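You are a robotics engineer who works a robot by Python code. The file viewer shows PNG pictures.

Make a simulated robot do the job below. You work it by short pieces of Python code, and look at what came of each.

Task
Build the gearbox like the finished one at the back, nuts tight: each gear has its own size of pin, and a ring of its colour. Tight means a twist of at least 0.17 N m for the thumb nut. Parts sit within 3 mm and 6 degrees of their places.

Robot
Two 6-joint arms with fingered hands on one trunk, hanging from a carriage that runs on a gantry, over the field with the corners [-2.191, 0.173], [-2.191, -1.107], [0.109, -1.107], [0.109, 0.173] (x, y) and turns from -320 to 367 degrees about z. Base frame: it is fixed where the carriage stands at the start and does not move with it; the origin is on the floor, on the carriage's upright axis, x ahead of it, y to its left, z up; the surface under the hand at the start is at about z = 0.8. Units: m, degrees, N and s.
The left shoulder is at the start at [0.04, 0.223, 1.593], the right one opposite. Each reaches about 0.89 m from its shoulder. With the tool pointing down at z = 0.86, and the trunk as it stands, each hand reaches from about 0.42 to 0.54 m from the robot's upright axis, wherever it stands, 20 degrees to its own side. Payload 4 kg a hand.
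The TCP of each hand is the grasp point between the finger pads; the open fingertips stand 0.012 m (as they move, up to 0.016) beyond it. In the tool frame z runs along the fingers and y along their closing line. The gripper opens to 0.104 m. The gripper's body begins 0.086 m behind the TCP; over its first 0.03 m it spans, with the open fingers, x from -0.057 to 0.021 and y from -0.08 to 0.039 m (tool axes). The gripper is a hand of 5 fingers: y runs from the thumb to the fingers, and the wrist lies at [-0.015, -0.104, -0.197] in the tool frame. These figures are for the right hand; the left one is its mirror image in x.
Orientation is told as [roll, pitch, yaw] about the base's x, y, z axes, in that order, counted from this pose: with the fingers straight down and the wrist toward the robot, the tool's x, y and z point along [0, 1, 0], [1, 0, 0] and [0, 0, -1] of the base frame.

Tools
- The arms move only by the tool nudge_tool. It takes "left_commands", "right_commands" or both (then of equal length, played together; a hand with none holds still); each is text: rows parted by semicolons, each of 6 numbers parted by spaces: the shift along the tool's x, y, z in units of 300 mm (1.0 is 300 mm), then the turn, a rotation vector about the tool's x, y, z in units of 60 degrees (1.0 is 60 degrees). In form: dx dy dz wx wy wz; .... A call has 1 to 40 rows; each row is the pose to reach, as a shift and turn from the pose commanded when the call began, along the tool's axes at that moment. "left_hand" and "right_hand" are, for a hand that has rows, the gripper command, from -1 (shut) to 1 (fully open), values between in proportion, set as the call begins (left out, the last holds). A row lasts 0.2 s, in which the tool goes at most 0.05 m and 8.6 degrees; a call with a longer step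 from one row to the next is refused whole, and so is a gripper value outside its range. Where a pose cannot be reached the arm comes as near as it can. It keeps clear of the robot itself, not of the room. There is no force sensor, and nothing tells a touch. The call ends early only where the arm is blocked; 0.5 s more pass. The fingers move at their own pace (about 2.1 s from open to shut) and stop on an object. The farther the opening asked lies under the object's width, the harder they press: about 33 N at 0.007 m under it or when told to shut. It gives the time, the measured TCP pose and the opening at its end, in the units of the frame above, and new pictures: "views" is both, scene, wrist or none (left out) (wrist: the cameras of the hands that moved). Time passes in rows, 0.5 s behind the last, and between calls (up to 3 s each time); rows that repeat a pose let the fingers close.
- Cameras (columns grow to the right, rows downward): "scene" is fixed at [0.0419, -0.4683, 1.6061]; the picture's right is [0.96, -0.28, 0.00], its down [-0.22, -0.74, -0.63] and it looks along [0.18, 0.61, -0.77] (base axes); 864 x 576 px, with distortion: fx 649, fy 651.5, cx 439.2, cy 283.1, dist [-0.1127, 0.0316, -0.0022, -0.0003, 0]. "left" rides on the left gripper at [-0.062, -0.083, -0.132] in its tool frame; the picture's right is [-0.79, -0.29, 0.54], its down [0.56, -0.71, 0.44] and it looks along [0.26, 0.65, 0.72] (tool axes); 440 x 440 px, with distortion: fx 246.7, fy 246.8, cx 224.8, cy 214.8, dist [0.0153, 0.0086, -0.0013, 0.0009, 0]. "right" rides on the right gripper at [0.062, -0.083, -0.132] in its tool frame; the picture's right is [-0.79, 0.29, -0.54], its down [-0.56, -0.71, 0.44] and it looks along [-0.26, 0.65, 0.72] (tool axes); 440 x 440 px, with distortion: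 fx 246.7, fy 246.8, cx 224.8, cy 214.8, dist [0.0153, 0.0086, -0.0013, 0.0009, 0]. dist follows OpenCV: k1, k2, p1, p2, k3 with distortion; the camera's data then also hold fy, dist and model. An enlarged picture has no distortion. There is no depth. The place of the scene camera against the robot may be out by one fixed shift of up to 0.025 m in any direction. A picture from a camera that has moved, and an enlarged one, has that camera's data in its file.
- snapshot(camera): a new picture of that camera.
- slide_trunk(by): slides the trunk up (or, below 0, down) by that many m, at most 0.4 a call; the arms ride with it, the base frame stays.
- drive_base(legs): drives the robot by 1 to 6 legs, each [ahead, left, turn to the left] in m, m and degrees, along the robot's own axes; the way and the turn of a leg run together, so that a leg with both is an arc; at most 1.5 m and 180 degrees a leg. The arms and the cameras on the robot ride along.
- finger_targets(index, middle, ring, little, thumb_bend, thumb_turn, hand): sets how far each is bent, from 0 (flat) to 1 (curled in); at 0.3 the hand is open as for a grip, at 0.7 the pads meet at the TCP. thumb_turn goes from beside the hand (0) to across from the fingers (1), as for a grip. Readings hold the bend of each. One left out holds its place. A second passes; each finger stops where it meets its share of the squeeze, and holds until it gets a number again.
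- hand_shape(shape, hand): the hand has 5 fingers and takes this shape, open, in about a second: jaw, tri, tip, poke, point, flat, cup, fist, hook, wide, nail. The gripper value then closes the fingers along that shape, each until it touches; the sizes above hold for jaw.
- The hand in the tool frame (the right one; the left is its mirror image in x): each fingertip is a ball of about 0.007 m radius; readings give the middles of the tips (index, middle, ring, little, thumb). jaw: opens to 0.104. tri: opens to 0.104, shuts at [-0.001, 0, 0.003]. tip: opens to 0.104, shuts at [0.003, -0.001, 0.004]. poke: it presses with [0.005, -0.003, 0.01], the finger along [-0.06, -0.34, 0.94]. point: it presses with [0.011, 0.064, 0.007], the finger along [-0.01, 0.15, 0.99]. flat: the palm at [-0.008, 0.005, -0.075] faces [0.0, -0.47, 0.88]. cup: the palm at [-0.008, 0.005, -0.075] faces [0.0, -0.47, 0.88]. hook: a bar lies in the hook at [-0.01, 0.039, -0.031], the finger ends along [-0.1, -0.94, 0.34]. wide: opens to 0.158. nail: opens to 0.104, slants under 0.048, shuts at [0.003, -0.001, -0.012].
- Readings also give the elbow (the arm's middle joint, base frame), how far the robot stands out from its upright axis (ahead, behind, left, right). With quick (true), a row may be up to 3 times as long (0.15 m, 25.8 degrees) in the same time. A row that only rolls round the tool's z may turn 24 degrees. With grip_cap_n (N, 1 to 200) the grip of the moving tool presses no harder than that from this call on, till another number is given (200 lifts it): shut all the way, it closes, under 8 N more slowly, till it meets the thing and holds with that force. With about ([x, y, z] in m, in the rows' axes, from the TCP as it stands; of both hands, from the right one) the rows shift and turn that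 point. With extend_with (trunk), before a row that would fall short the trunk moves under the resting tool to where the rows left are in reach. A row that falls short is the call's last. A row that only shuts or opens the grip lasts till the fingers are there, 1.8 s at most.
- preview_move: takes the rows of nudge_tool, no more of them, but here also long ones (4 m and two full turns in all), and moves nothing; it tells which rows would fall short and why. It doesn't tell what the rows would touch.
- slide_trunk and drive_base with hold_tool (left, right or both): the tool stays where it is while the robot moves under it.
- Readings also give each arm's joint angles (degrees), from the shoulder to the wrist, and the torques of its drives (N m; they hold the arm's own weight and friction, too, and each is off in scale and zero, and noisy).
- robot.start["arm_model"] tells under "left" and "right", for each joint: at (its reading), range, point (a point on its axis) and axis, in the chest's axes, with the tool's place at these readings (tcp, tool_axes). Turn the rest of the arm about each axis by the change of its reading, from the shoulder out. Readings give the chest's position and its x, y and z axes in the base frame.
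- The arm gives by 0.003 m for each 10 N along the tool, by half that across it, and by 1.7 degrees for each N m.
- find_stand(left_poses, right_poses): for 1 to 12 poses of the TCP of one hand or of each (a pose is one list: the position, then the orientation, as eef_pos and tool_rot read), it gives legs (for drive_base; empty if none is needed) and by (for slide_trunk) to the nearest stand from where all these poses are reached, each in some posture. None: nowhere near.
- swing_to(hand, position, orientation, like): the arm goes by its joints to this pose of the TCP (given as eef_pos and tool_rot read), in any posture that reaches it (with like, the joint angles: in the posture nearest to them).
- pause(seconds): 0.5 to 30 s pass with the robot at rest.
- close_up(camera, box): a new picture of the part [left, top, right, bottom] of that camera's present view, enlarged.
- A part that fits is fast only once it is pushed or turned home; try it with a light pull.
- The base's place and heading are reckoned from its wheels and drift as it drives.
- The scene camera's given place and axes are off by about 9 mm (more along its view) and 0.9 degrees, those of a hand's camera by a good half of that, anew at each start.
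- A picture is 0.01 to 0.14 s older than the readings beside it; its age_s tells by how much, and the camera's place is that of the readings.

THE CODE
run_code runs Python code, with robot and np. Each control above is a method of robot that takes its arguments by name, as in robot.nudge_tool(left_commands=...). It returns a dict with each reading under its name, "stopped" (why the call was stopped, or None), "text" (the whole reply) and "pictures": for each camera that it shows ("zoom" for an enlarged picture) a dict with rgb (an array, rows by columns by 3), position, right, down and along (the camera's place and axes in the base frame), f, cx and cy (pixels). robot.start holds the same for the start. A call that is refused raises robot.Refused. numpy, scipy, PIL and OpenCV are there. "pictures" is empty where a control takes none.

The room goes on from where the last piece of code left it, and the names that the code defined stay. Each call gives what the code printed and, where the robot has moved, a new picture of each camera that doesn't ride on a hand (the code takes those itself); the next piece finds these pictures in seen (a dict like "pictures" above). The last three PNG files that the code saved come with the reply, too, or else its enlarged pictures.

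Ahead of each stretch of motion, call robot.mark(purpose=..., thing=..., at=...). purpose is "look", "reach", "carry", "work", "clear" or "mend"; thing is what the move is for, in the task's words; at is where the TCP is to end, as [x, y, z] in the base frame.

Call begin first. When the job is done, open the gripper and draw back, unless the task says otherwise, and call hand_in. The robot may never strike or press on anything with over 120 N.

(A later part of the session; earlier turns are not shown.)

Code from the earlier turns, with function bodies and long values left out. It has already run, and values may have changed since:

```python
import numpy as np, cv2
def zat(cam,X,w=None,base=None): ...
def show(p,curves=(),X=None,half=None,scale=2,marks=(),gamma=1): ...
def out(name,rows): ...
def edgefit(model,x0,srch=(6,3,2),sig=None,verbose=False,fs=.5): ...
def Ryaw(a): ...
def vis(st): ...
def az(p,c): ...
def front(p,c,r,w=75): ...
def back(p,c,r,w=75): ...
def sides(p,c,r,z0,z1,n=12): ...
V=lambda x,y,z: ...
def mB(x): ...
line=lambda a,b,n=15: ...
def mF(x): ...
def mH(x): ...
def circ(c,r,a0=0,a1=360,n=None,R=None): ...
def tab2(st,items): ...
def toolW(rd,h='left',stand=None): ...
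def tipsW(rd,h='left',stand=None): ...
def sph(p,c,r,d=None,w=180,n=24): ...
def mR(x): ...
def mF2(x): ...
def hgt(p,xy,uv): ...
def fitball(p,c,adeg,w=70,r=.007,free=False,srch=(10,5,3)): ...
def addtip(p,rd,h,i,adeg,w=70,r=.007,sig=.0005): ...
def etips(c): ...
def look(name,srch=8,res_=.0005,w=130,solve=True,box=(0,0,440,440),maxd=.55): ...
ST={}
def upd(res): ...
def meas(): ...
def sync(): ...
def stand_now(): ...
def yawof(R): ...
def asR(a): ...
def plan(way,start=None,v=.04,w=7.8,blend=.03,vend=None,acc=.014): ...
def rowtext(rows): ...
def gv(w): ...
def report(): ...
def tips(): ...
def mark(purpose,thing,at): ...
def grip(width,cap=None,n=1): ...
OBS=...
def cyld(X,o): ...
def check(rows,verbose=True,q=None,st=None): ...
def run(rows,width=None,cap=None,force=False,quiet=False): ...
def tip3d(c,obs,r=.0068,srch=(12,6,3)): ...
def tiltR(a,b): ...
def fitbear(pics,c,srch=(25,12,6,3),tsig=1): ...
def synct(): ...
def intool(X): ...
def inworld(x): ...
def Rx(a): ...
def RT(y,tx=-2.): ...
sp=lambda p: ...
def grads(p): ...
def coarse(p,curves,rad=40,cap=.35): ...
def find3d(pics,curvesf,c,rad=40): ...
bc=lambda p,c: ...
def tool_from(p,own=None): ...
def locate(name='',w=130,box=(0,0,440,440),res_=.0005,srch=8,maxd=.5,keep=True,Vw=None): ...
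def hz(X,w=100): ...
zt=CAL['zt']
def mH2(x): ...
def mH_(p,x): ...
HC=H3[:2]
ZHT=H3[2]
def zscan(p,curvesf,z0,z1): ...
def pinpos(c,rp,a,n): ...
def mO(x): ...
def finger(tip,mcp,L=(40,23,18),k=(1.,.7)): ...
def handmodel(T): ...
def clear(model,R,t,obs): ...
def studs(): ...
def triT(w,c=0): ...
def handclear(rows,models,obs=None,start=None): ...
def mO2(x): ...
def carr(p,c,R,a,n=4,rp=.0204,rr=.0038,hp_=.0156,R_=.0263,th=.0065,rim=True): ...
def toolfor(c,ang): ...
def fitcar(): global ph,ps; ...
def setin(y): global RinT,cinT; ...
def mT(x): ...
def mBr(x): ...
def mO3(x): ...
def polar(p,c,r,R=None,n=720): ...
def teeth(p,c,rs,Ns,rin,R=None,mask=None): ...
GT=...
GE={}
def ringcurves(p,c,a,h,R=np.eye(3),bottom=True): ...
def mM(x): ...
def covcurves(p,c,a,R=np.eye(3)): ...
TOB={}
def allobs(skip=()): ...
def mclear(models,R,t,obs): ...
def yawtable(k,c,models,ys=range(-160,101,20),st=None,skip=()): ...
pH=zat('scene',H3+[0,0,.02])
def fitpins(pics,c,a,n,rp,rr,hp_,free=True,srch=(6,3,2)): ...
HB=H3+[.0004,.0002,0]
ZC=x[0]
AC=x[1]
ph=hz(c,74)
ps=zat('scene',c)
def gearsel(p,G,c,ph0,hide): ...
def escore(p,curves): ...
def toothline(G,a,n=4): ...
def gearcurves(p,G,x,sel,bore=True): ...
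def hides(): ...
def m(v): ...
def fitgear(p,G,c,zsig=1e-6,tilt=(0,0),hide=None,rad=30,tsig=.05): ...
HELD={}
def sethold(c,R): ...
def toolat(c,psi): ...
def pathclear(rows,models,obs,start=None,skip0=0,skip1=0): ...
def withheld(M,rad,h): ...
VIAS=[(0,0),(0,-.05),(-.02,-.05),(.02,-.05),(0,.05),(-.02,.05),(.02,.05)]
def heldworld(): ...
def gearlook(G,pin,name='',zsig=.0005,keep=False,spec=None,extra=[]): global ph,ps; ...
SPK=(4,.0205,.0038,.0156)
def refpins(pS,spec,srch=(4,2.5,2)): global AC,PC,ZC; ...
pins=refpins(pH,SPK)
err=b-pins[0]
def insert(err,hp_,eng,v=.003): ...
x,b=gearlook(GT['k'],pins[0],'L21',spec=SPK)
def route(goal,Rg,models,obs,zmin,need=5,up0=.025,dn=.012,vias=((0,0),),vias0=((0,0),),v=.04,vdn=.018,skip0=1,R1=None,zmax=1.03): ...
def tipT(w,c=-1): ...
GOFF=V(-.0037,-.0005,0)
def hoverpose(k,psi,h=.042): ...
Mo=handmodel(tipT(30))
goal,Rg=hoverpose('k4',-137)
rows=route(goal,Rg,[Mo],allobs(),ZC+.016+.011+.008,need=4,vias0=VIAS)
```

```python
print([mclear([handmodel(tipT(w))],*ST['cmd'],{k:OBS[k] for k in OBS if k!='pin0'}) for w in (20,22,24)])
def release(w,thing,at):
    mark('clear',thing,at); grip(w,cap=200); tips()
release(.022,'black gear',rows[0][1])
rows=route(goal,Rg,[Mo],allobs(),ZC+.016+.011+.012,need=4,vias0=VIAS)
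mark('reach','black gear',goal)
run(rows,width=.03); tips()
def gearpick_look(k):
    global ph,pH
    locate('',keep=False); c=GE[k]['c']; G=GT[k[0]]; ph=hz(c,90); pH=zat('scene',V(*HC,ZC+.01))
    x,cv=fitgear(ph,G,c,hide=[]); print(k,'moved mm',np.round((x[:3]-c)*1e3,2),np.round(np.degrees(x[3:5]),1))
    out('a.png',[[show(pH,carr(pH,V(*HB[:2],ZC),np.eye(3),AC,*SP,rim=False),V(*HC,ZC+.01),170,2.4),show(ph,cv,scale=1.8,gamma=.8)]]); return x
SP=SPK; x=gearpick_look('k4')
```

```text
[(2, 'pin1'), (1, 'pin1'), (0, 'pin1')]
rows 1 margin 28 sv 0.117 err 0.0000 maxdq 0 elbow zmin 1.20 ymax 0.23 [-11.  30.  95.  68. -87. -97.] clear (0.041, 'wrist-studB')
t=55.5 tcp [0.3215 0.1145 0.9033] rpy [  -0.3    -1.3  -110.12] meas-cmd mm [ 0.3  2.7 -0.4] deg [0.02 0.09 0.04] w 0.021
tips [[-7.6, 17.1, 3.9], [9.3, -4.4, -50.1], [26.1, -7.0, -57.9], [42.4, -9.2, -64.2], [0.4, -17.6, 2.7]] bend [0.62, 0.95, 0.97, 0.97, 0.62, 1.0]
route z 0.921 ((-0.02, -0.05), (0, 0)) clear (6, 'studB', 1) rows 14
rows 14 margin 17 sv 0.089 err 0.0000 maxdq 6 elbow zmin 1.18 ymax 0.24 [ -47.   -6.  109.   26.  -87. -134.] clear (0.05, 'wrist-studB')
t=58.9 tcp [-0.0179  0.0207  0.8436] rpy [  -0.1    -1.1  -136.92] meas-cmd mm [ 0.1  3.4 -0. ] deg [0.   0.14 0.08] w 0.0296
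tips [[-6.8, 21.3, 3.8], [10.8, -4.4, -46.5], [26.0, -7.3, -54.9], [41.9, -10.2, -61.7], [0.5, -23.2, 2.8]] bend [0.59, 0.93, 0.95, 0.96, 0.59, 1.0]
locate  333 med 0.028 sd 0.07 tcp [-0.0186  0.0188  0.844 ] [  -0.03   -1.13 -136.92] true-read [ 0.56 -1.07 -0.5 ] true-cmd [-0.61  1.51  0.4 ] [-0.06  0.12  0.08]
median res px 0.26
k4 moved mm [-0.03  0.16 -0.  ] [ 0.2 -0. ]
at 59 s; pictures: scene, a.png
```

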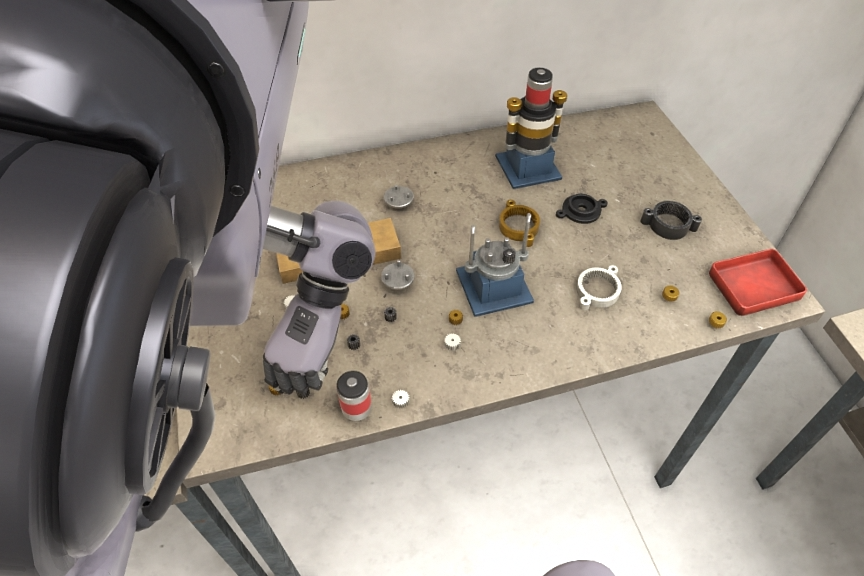

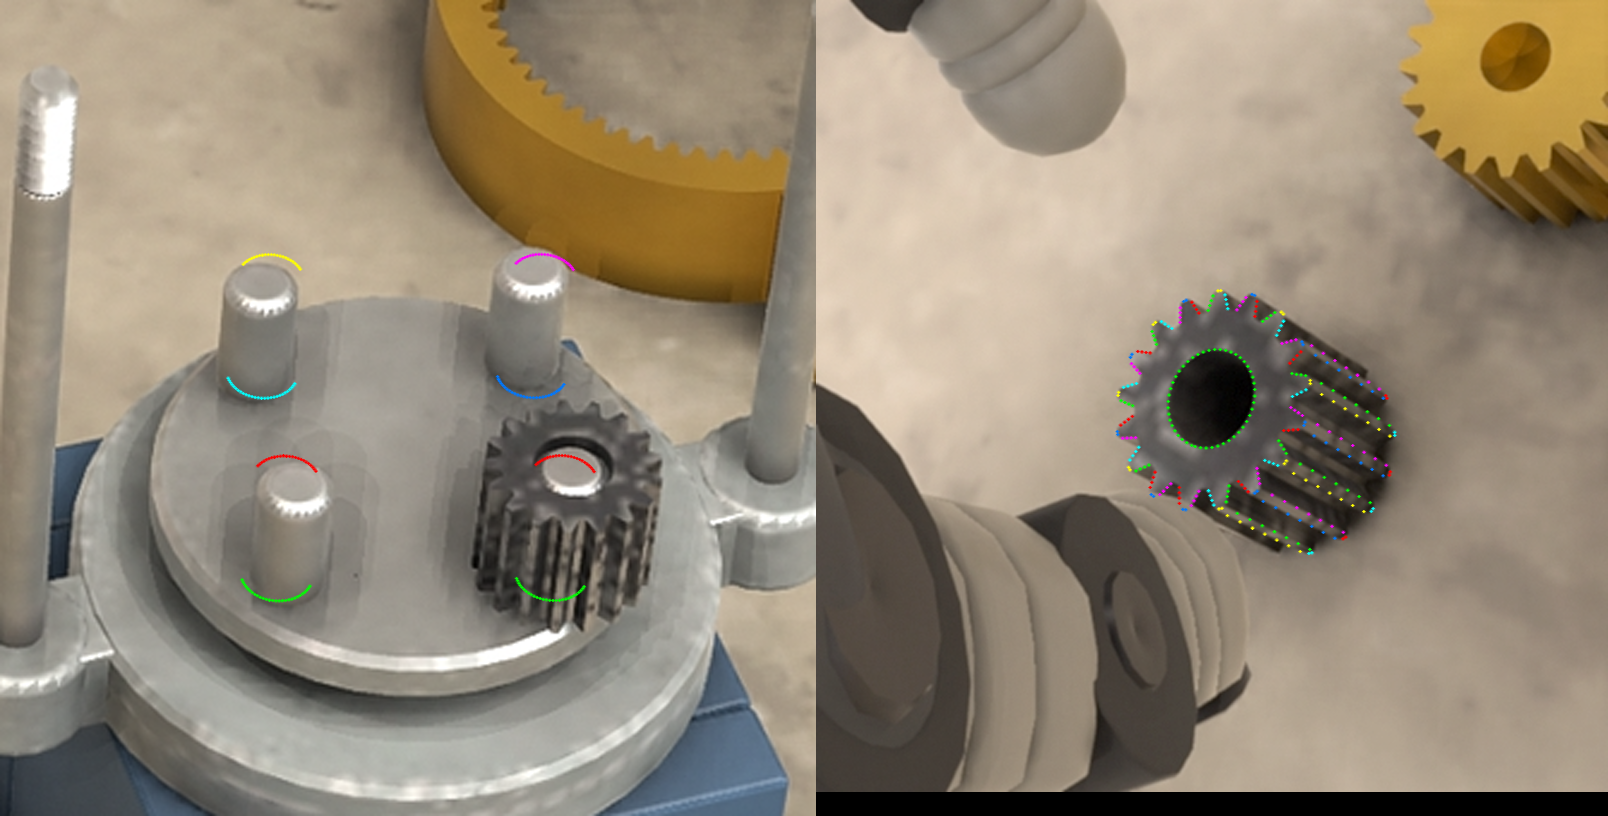

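```python
FULL=[0]
def pincurves(p,c,a,G):
    L=carr(p,c,np.eye(3),a,*SP,rim=False); P=pinpos(c,SP[1],a,SP[0]); o=[]
    for i in range(SP[0]): o+=[circ(P[i]+[0,0,G['h']],G['rb'])] if i in FULL else L[2*i:2*i+2]
    return o
def refit(pics,G,scan=True):
    global AC,pins
    c=V(*HB[:2],ZC)
    if scan: AC=max((escore(pics[0],pincurves(pics[0],c,a,G)),a) for a in AC+np.radians(np.arange(-12,12.1,.5)))[1]
    m=lambda x:[(p,q) for p in pics for q in pincurves(p,x[:3],x[3],G)]
    x=edgefit(m,[*c,AC],srch=(3,2),sig=[.0003,.0003,.0001,.05],verbose=True); AC=x[3]; pins=pinpos(x[:3],SP[1],AC,SP[0])
    print('carrier centre-HB',np.round((x[:2]-HB[:2])*1e3,2),'ang',round(np.degrees(AC),2))
    for i,q in enumerate(pins): OBS['pin%d'%i]=(q[:2],G['ro'],ZC+G['h']) if i in FULL else (q[:2],SP[2],ZC+SP[3])
def gearpick(k,psi,x,hz_,thing,cap=6):
    global ph
    G=GT[k[0]]; c=x[:3]; synct(); Rg=RT(psi,-1); g=V(c[0],c[1],zt+hz_)-Ryaw(psi)@GOFF
    mark('reach',thing,g); rows=plan([(g+[0,0,.018],Rg,.012),(g,Rg,.01)],blend=.008); run(rows); grip(0,cap=cap); tips()
    locate('',keep=False); ph=hz(c,74); x,cv=fitgear(ph,G,c); print('shift',np.round((x[:3]-c)*1e3,2),'tilt',np.round(np.degrees(x[3:5]),1))
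    sethold(x[:3],tiltR(*x[3:5])); print('held',HELD['c']*1e3); synct(); TOB.pop(k,None)
    out('b.png',[[show(ph,cv,scale=1.5,gamma=.7)]]); return x
def gearplan(G,i,psis,eng,wopen,gap=.005,need=4):
    Mh=withheld(handmodel(np.array(ST['rd']['left_fingertips'])*1e3),G['ro'],G['h']); best=[]
    for psi in psis:
        goal,Rg=toolat(pins[i]+[0,0,SP[3]+G['h']-eng],psi)
        a=mclear([handmodel(tipT(wopen,0)),handmodel(np.array(ST['rd']['left_fingertips'])*1e3)],Rg,goal,{k:o for k,o in OBS.items() if k.startswith('stud')})
        b=mclear([handmodel(tipT(wopen,0))],Rg,goal,{k:o for k,o in OBS.items() if k.startswith('pin') and k!='pin%d'%i})
        print(psi,a,b,end='; '); best.append((min(a[0]/2,b[0]+.1*a[0]),psi))
    psi=max(best)[1]; print('->',psi)
    goal,Rg=toolat(pins[i]+[0,0,SP[3]+G['h']+gap],psi)
    rows=route(goal,Rg,[Mh],allobs(),goal[2]+.003,need=need,dn=.004,vias=VIAS); check(rows); return rows
refit([pH],GT['k'])
x=gearpick('k4',-137,x,.0132,'black gear')
rows=gearplan(GT['k'],3,range(-140,-115,5),.007,22)
```

```text
median res px 0.28
carrier centre-HB [-0.03 -0.13] ang -57.23
rows 4 margin 17 sv 0.123 err 0.0000 maxdq 2 elbow zmin 1.23 ymax 0.08 [ -44.   -5.  101.   26.  -83. -135.] clear (0.039, 'wrist-motor')
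t=60.3 tcp [-0.0172  0.0172  0.8142] rpy [  -0.1    -1.1  -136.92] meas-cmd mm [ 0.8 -0.3 -0.6] deg [0.   0.14 0.08] w 0.0296
rows 1 margin 18 sv 0.131 err 0.0000 maxdq 0 elbow zmin 1.23 ymax 0.08 [ -44.   -5.  101.   26.  -83. -135.] clear (0.039, 'wrist-motor')
t=61.8 tcp [-0.0172  0.0171  0.8142] rpy [  -0.1    -1.1  -136.92] meas-cmd mm [ 0.8 -0.4 -0.6] deg [0.   0.14 0.08] w 0.0118
tips [[-5.7, 11.1, 5.1], [10.0, -3.6, -51.2], [26.3, -7.5, -59.3], [42.0, -10.1, -65.2], [1.3, -13.6, 3.0]] bend [0.67, 0.96, 0.98, 0.98, 0.65, 1.0]
locate  305 med 0.026 sd 0.06 tcp [-0.0182  0.0173  0.8145] [  -0.03   -1.13 -136.88] true-read [-0.59 -0.53 -0.54] true-cmd [-0.13 -0.14 -0.36] [-0.07  0.11  0.12]
median res px 0.20
shift [ 0.51 -0.49 -0.  ] tilt [ 1.1 -1.1]
held [-3.0067 -0.6789 -3.1687]
-140 (10, 'studA') (3, 'pin0'); -135 (12, 'studA') (5, 'pin0'); -130 (14, 'studA') (6, 'pin0'); -125 (15, 'studA') (6, 'pin2'); -120 (16, 'studA') (5, 'pin2'); -> -125
route z 0.920 ((0, 0), (-0.02, -0.05)) clear (4, 'motor', 2) rows 13
rows 13 margin 13 sv 0.088 err 0.0000 maxdq 6 elbow zmin 1.18 ymax 0.24 [ -12.   30.   98.   68.  -97. -106.] clear (0.046, 'wrist-motor')
at 62 s; pictures: scene, b.png
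```

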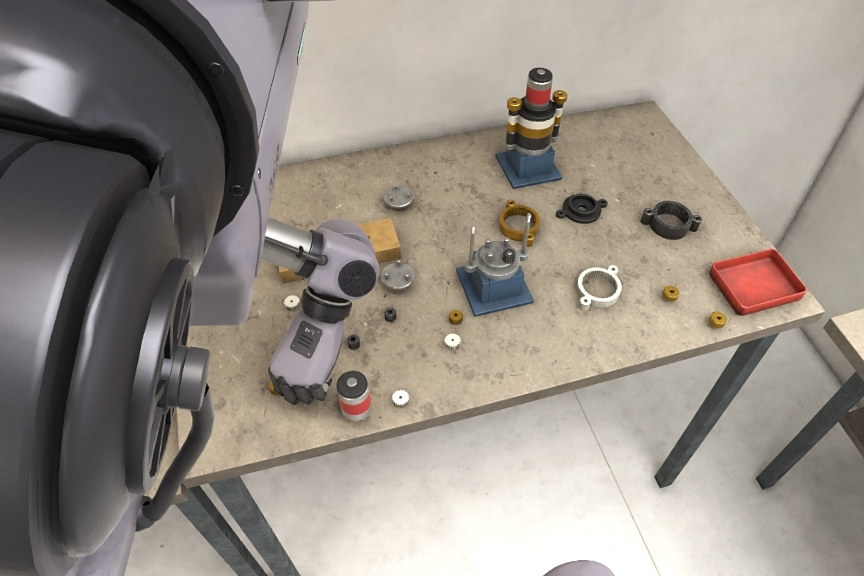

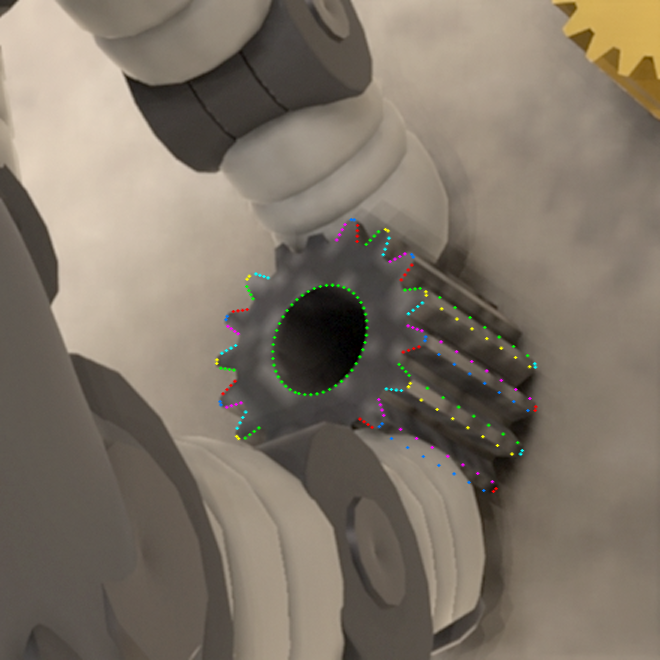

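```python
goal,Rg=rows[-1][1],rows[-1][0]; t=ST['cmd'][1]; Mh=withheld(handmodel(np.array(ST['rd']['left_fingertips'])*1e3),.0095,.016)
rows=plan([(t+[0,.002,.03],ST['cmd'][0],.02),(V(t[0]+.02,t[1]+.035,.921),RT(-136,-1)),(V(goal[0]-.02,goal[1]-.05,.921),RT(-126,-1)),(V(*goal[:2],.921),Rg),(goal,Rg,.018)],blend=[.02,.05,.03,.008])
print(pathclear(rows,[Mh],allobs(),skip0=1),pathclear(rows,[Mh],{'motor':OBS['motor']},skip0=2))
mark('carry','black gear',goal-[0,0,.012]); run(rows); tips()
x,b=gearlook(GT['k'],pins[3],spec=SP)
```

```text
(8, 'pin3', 13) (12, 'motor', 2)
rows 14 margin 15 sv 0.085 err 0.0000 maxdq 7 elbow zmin 1.18 ymax 0.24 [ -12.   30.   98.   68.  -97. -106.] clear (0.046, 'wrist-motor')
t=65.1 tcp [0.2936 0.117  0.9165] rpy [   0.1    -2.1  -125.12] meas-cmd mm [ 0.7 -0.7  0.5] deg [ 0.44 -0.35 -0.12] w 0.0111
tips [[-5.7, 11.1, 5.1], [9.8, -2.4, -58.8], [27.1, -4.1, -64.4], [42.8, -6.2, -69.8], [0.3, -14.8, 2.9]] bend [0.67, 1.0, 1.0, 1.0, 0.66, 1.0]
locate  577 med 0.030 sd 0.04 tcp [0.2925 0.1158 0.9172] [   0.21   -2.14 -125.27] true-read [-0.34 -0.98 -0.34] true-cmd [-0.34 -1.87  1.24] [ 0.34 -0.42 -0.26]
median res px 0.17
in tool [-3.08 -0.65 -2.51] was [-3.01 -0.68 -3.17] tilt [-0.2  1. ] bottom-pin base mm [-0.71 -1.94 21.18]
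at 65 s; pictures: scene, a.png
```

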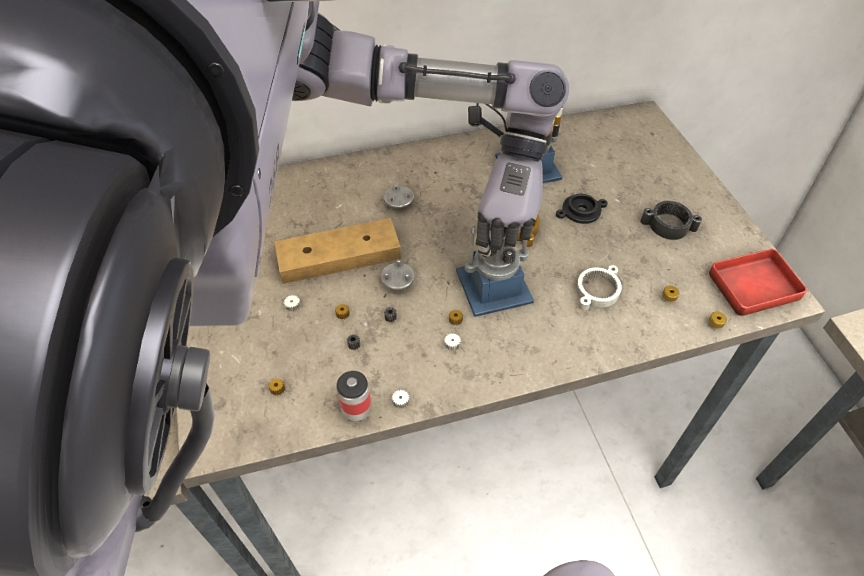

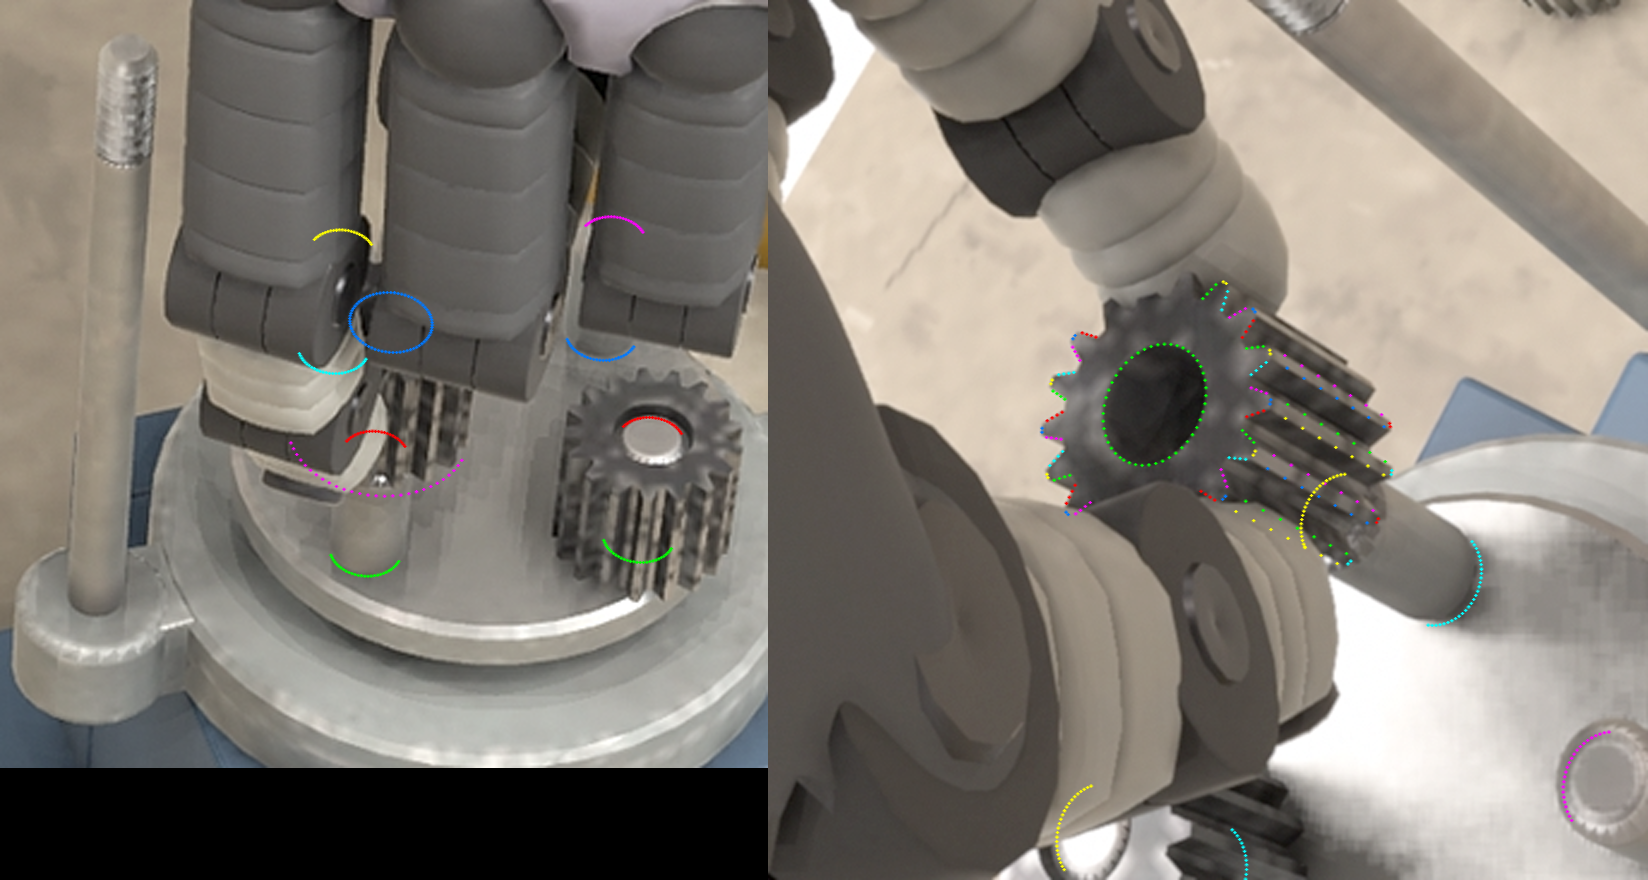

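```python
def gearinsert(G,i,b,eng):
    global x
    pw=hz(V(*HB[:2],ZC+.005),130); refit([pH,pw],G,scan=False); err=b-pins[i]; print('err',err*1e3)
    Rt,tt=ST['true']; sethold(x[:3],tiltR(*x[3:5]))
    insert(err,SP[3],eng)
    x,b=gearlook(G,pins[i],spec=SP); return b-pins[i]
e=gearinsert(GT['k'],3,b,.008)
```

```text
median res px 0.37
carrier centre-HB [-0.03 -0.24] ang -57.29
err [-0.7025 -1.8407 21.0799]
rows 5 margin 18 sv 0.112 err 0.0000 maxdq 1 elbow zmin 1.19 ymax 0.23 [ -11.   29.   96.   65.  -96. -108.] clear (0.04, 'wrist-studB')
t=66.6 tcp [0.2945 0.1182 0.904 ] rpy [   0.2    -2.2  -125.22] meas-cmd mm [1.2 0.6 0.3] deg [-0.04  0.04  0.05] w 0.0124
tips [[-7.3, 12.7, 5.1], [9.8, -2.4, -58.8], [27.1, -4.1, -64.4], [42.8, -6.2, -69.8], [-0.2, -13.1, 3.5]] bend [0.67, 1.0, 1.0, 1.0, 0.65, 1.0]
locate  567 med 0.032 sd 0.03 tcp [0.2937 0.1173 0.9043] [   0.2    -2.2  -125.26] true-read [ 0.27 -0.9   1.24] true-cmd [ 0.49 -0.27  0.56] [-0.05  0.04  0.01]
median res px 0.21
in tool [-3.44 -0.22 -2.64] was [-3.08 -0.65 -2.51] tilt [0.2 0.2] bottom-pin base mm [ 0.17 -0.28  8.31]
at 67 s; pictures: scene, a.png
```

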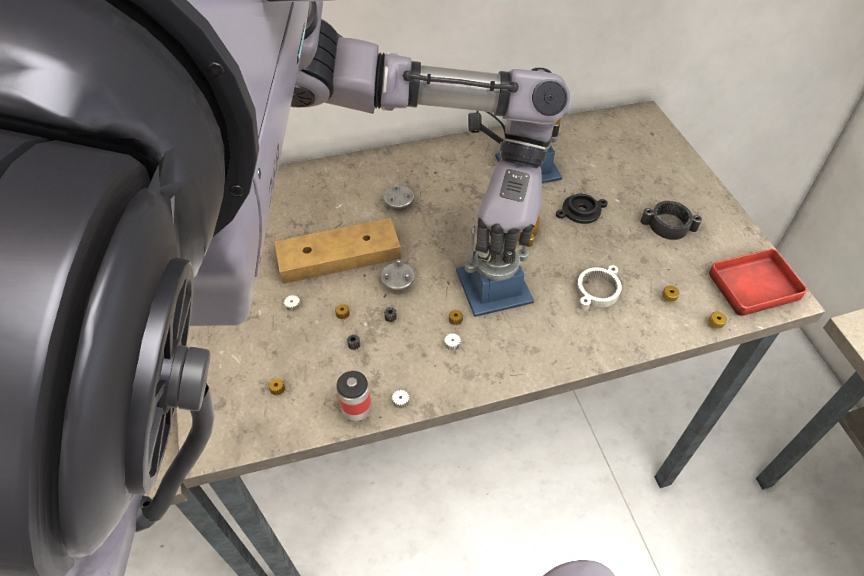

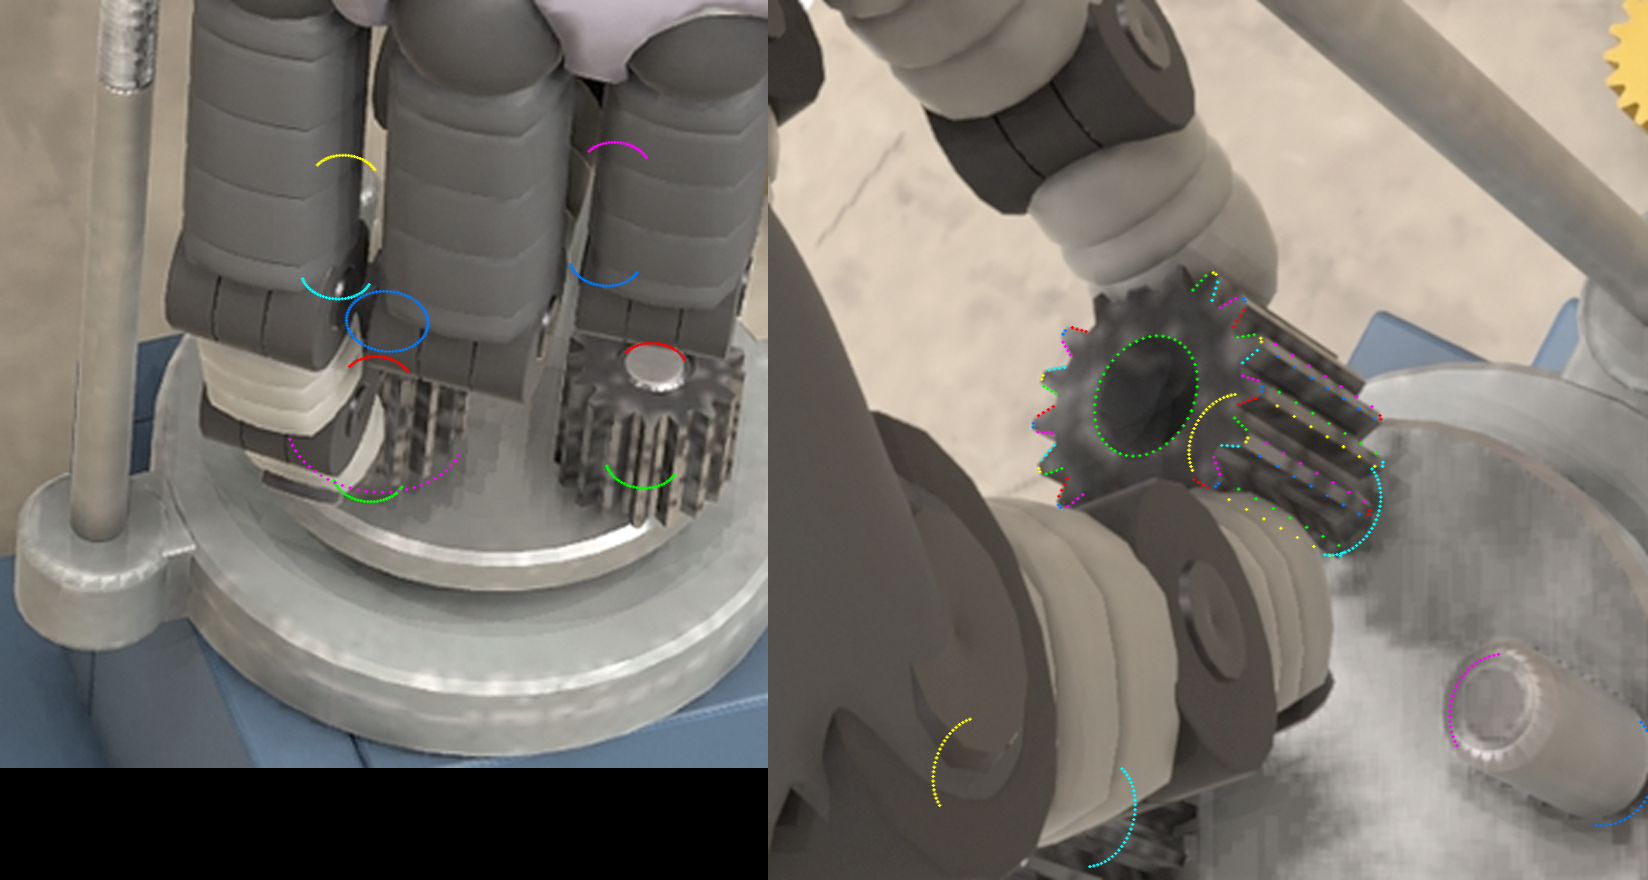

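```python
def gearnext(G,i,wrel,k,psi,wopen,thing,thing2,need=4,h=.042):
    synct(); FULL.append(i); OBS['pin%d'%i]=(pins[i][:2],G['ro'],ZC+G['h'])
    goal,Rg=hoverpose(k,psi,h); Mo=handmodel(tipT(wopen*1e3))
    rows=route(goal,Rg,[Mo],allobs(),ZC+G['h']+.011+.012,need=need,vias0=VIAS); check(rows)
    release(wrel,thing,rows[0][1]); mark('reach',thing2,goal); run(rows,width=wopen)
    return gearpick_look(k)
x=gearnext(GT['k'],3,.022,'k2',-100,.03,'black gear','black gear')
refit([pH],GT['k'])
x=gearpick('k2',-100,x,.0135,'black gear')
rows=gearplan(GT['k'],2,range(-70,-25,5),.007,22)
```

```text
route z 0.921 ((0, -0.05), (0, 0)) clear (9, 'pin3', 1) rows 11
rows 11 margin 17 sv 0.092 err 0.0000 maxdq 9 elbow zmin 1.18 ymax 0.27 [ -47.   18.  109.   58.  -61. -101.] clear (0.05, 'wrist-studB')
rows 1 margin 19 sv 0.114 err 0.0000 maxdq 0 elbow zmin 1.19 ymax 0.23 [ -11.   29.   96.   65.  -96. -108.] clear (0.041, 'wrist-studB')
t=68.1 tcp [0.2945 0.1182 0.9039] rpy [   0.2    -2.2  -125.22] meas-cmd mm [ 0.8  0.8 -0.4] deg [ 0.   -0.    0.04] w 0.0231
tips [[-7.3, 17.2, 3.9], [9.6, -4.0, -49.4], [25.9, -6.4, -55.8], [42.7, -9.8, -63.6], [-0.3, -19.1, 3.0]] bend [0.62, 0.94, 0.96, 0.97, 0.61, 1.0]
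rows 11 margin 17 sv 0.092 err 0.0000 maxdq 9 elbow zmin 1.18 ymax 0.27 [ -47.   18.  109.   58.  -61. -101.] clear (0.05, 'wrist-studB')
t=70.8 tcp [0.0716 0.0809 0.8427] rpy [ -0.4   -1.3  -99.72] meas-cmd mm [ 0.9 -0.4 -0.9] deg [-0.23  0.45  0.27] w 0.0302
locate  500 med 0.035 sd 0.03 tcp [0.0708 0.0812 0.8431] [ -0.28  -1.3  -99.81] true-read [-0.16 -0.37 -0.02] true-cmd [ 0.1  -0.08 -0.51] [-0.25  0.33  0.18]
median res px 0.23
k2 moved mm [-0.11  0.14 -0.  ] [-0.1 -0.1]
median res px 0.33
carrier centre-HB [-0.15 -0.34] ang -56.68
rows 4 margin 20 sv 0.106 err 0.0000 maxdq 2 elbow zmin 1.24 ymax 0.22 [ -44.   16.  102.   58.  -61. -106.] clear (0.11, 'arm-studA')
t=71.9 tcp [0.0709 0.0823 0.816 ] rpy [  0.2   -0.9  -99.92] meas-cmd mm [0.3 0.9 0.9] deg [ 0.06 -0.21  0.08] w 0.0302
rows 1 margin 22 sv 0.107 err 0.0000 maxdq 0 elbow zmin 1.24 ymax 0.20 [ -44.   16.  102.   58.  -60. -106.] clear (0.11, 'arm-studA')
t=73.2 tcp [0.0704 0.0827 0.8161] rpy [  0.2   -0.9  -99.92] meas-cmd mm [-0.2  1.3  1. ] deg [ 0.06 -0.21  0.08] w 0.0144
tips [[-6.7, 10.8, 3.2], [9.7, -3.7, -50.8], [26.4, -6.5, -56.8], [41.8, -9.7, -63.9], [1.8, -15.0, 2.9]] bend [0.68, 0.94, 0.96, 0.97, 0.64, 1.0]
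locate  381 med 0.028 sd 0.03 tcp [0.0709 0.0814 0.8162] [  0.26  -0.8  -99.88] true-read [1.14 0.01 0.2 ] true-cmd [0.3  0.   1.08] [ 0.15 -0.29  0.12]
median res px 0.20
shift [ 0.97  1.31 -0.  ] tilt [-0.4  0.9]
held [-3.2531 -1.8906 -1.4622]
-70 (5, 'studB') (-3, 'pin3'); -65 (5, 'studB') (-2, 'pin3'); -60 (7, 'studB') (0, 'pin3'); -55 (8, 'studB') (1, 'pin3'); -50 (11, 'studB') (2, 'pin0'); -45 (13, 'studB') (2, 'pin0'); -40 (14, 'studB') (2, 'pin0'); -35 (14, 'studB') (3, 'pin0'); -30 (11, 'studB') (4, 'pin0'); -> -30
route z 0.946 ((0, 0), (-0.02, 0.05)) clear (6, 'studA', 8) rows 13
rows 13 margin 5 sv 0.053 err 0.0000 maxdq 13 elbow zmin 1.24 ymax 0.36 [-40.  30. 113.  27. -33.  -6.] clear (0.067, 'wrist-studA')
at 73 s; pictures: scene, a.png, b.png
```

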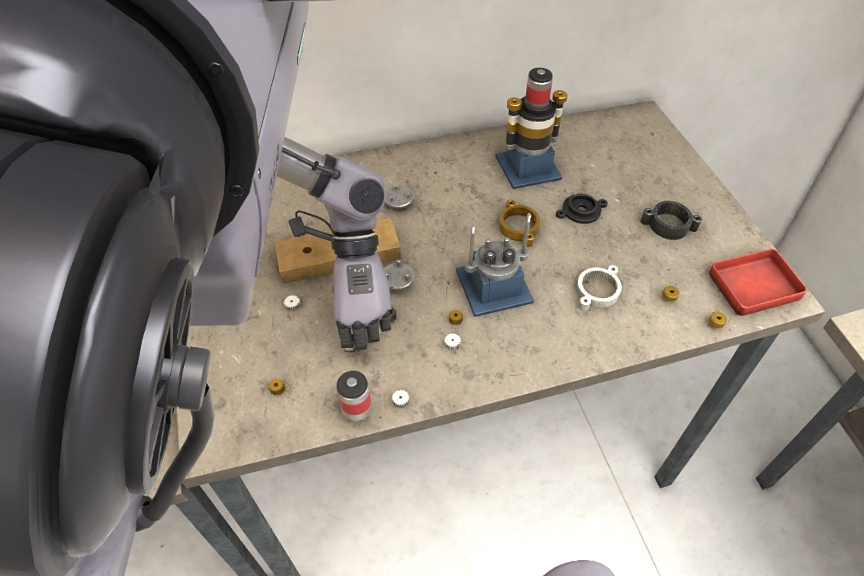

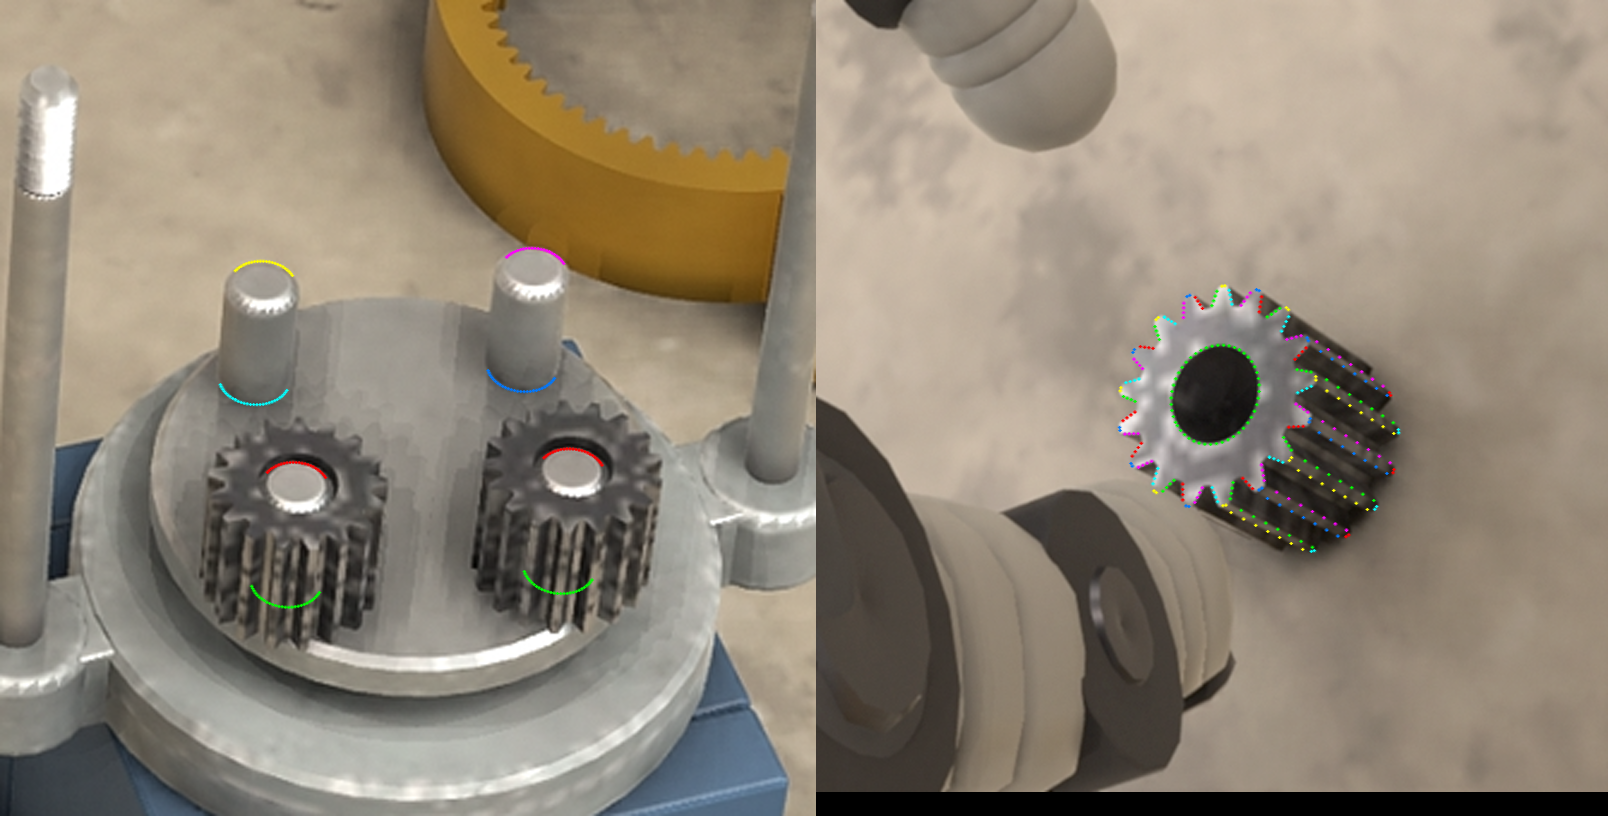

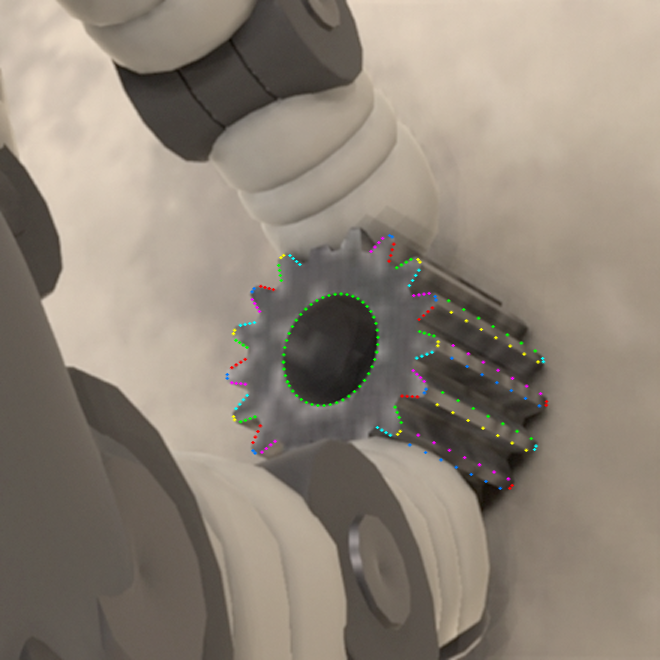

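```python
rows=gearplan(GT['k'],2,[-35],.007,22,need=8)
mark('carry','black gear',rows[-1][1]-[0,0,.012]); run(rows); tips()
x,b=gearlook(GT['k'],pins[2],spec=SP,keep=True)
```

```text
-35 (14, 'studB') (3, 'pin0'); -> -35
route z 0.958 ((0, 0), (-0.02, 0.05)) clear (8, 'pin2', 13) rows 14
rows 14 margin 4 sv 0.045 err 0.0000 maxdq 14 elbow zmin 1.24 ymax 0.37 [-40.  32. 113.  33. -33. -14.] clear (0.068, 'wrist-studA')
rows 14 margin 4 sv 0.045 err 0.0000 maxdq 14 elbow zmin 1.24 ymax 0.37 [-40.  32. 113.  33. -33. -14.] clear (0.068, 'wrist-studA')
t=76.5 tcp [0.3    0.1499 0.9168] rpy [  1.2    0.1  -35.12] meas-cmd mm [-0.2  0.2 -0.9] deg [ 0.32  0.19 -0.12] w 0.0134
tips [[-6.7, 10.8, 3.2], [9.8, -2.9, -59.3], [27.3, -5.7, -65.4], [42.6, -8.0, -69.9], [0.1, -14.9, 3.0]] bend [0.67, 1.0, 1.0, 1.0, 0.64, 1.0]
locate  595 med 0.027 sd 0.03 tcp [0.3009 0.1492 0.9166] [  1.11  -0.02 -35.16] true-read [-0.18 -0.88 -0.83] true-cmd [ 0.69 -0.49 -1.14] [ 0.17  0.14 -0.16]
median res px 0.18
in tool [-3.41 -1.63 -1.02] was [-3.25 -1.89 -1.46] tilt [1.5 0.8] bottom-pin base mm [ 0.59 -0.34 19.03]
at 77 s; pictures: scene, a.png
```

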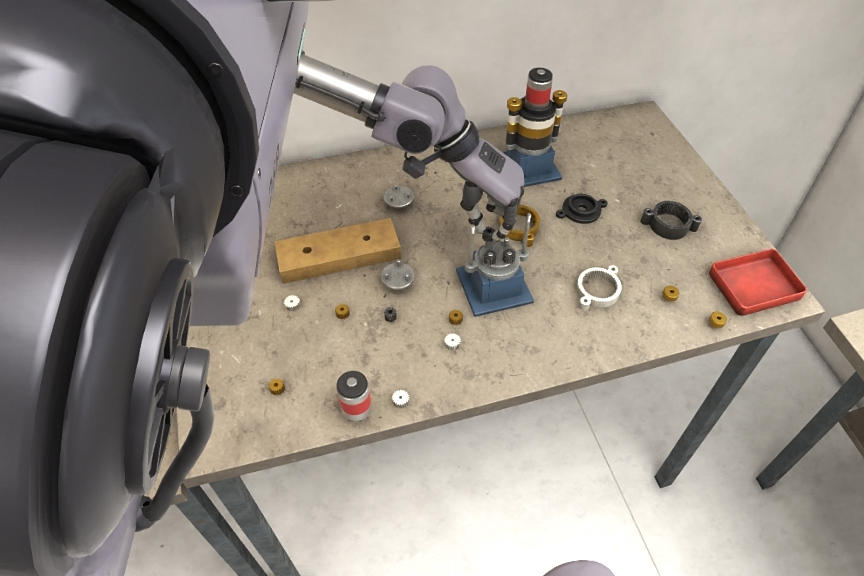

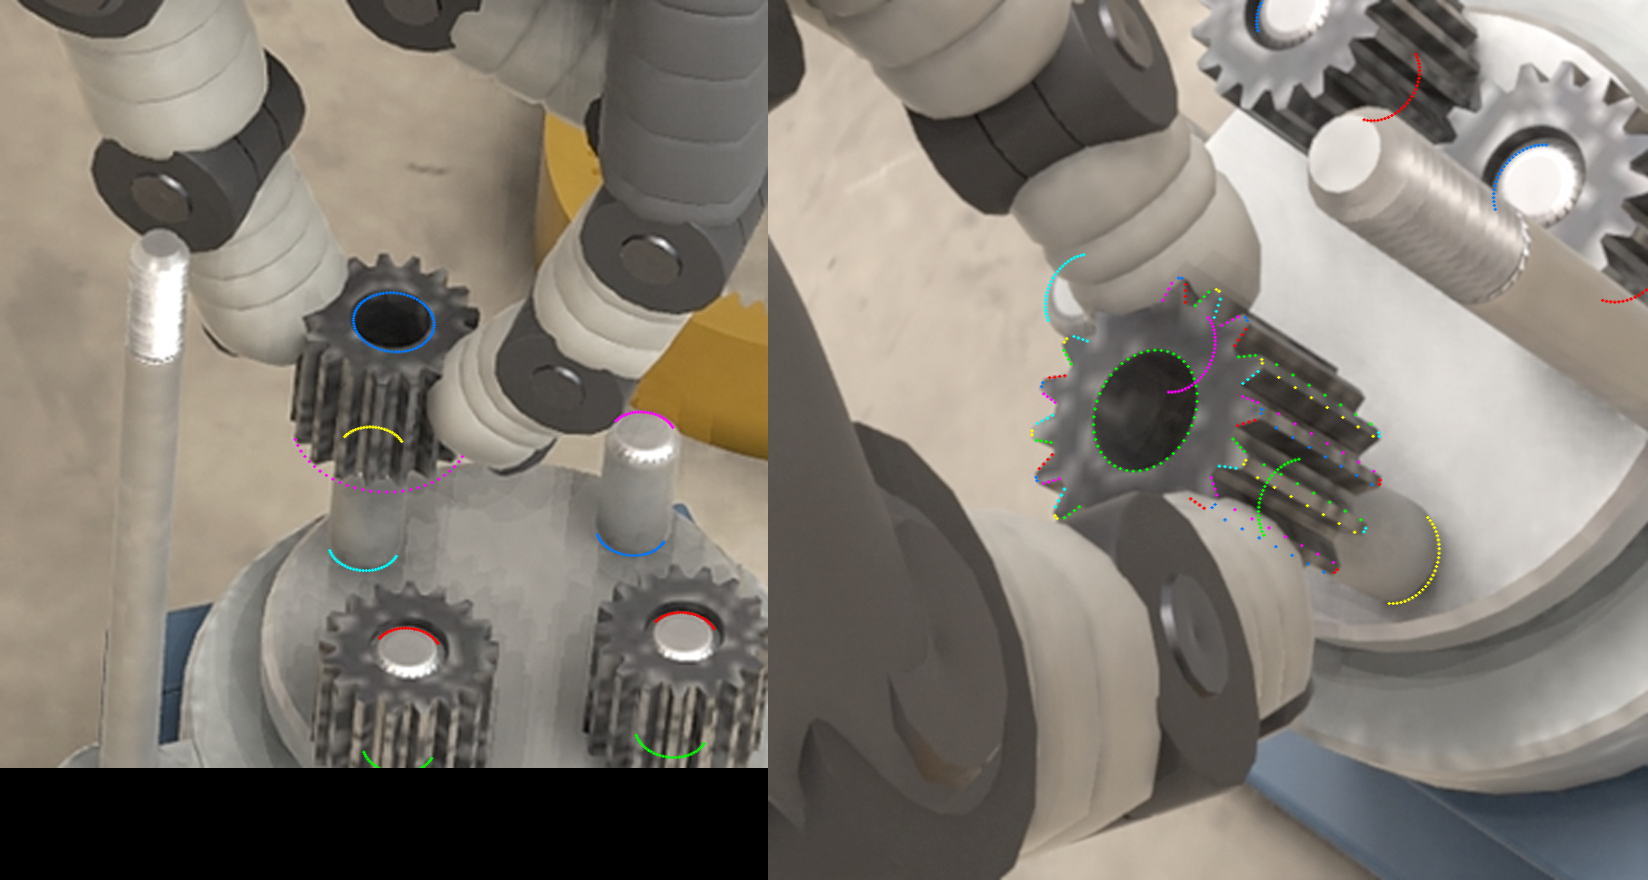

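```python
e=gearinsert(GT['k'],2,b,.007)
```

```text
median res px 0.37
carrier centre-HB [-0.17 -0.3 ] ang -56.57
err [ 0.6495 -0.3594 19.1042]
rows 4 margin 27 sv 0.093 err 0.0000 maxdq 1 elbow zmin 1.25 ymax 0.27 [-38.  31. 111.  34. -33. -17.] clear (0.059, 'wrist-studA')
t=77.6 tcp [0.2998 0.151  0.9053] rpy [  1.2    0.1  -35.12] meas-cmd mm [-0.4  1.5 -0.7] deg [0.15 0.05 0.04] w 0.0134
tips [[-6.7, 10.8, 3.2], [9.8, -2.9, -59.3], [27.3, -5.7, -65.4], [42.6, -8.0, -69.9], [0.1, -13.3, 3.5]] bend [0.67, 1.0, 1.0, 1.0, 0.64, 1.0]
locate  565 med 0.032 sd 0.03 tcp [0.3008 0.1495 0.907 ] [  1.21  -0.   -35.24] true-read [ 0.23 -0.85  1.95] true-cmd [ 0.57 -0.02  0.94] [ 0.1  -0.04 -0.08]
median res px 0.18
in tool [-3.51 -1.78 -1.25] was [-3.41 -1.63 -1.02] tilt [1.7 0.8] bottom-pin base mm [0.38 0.02 9.76]
at 78 s; pictures: scene, a.png
```

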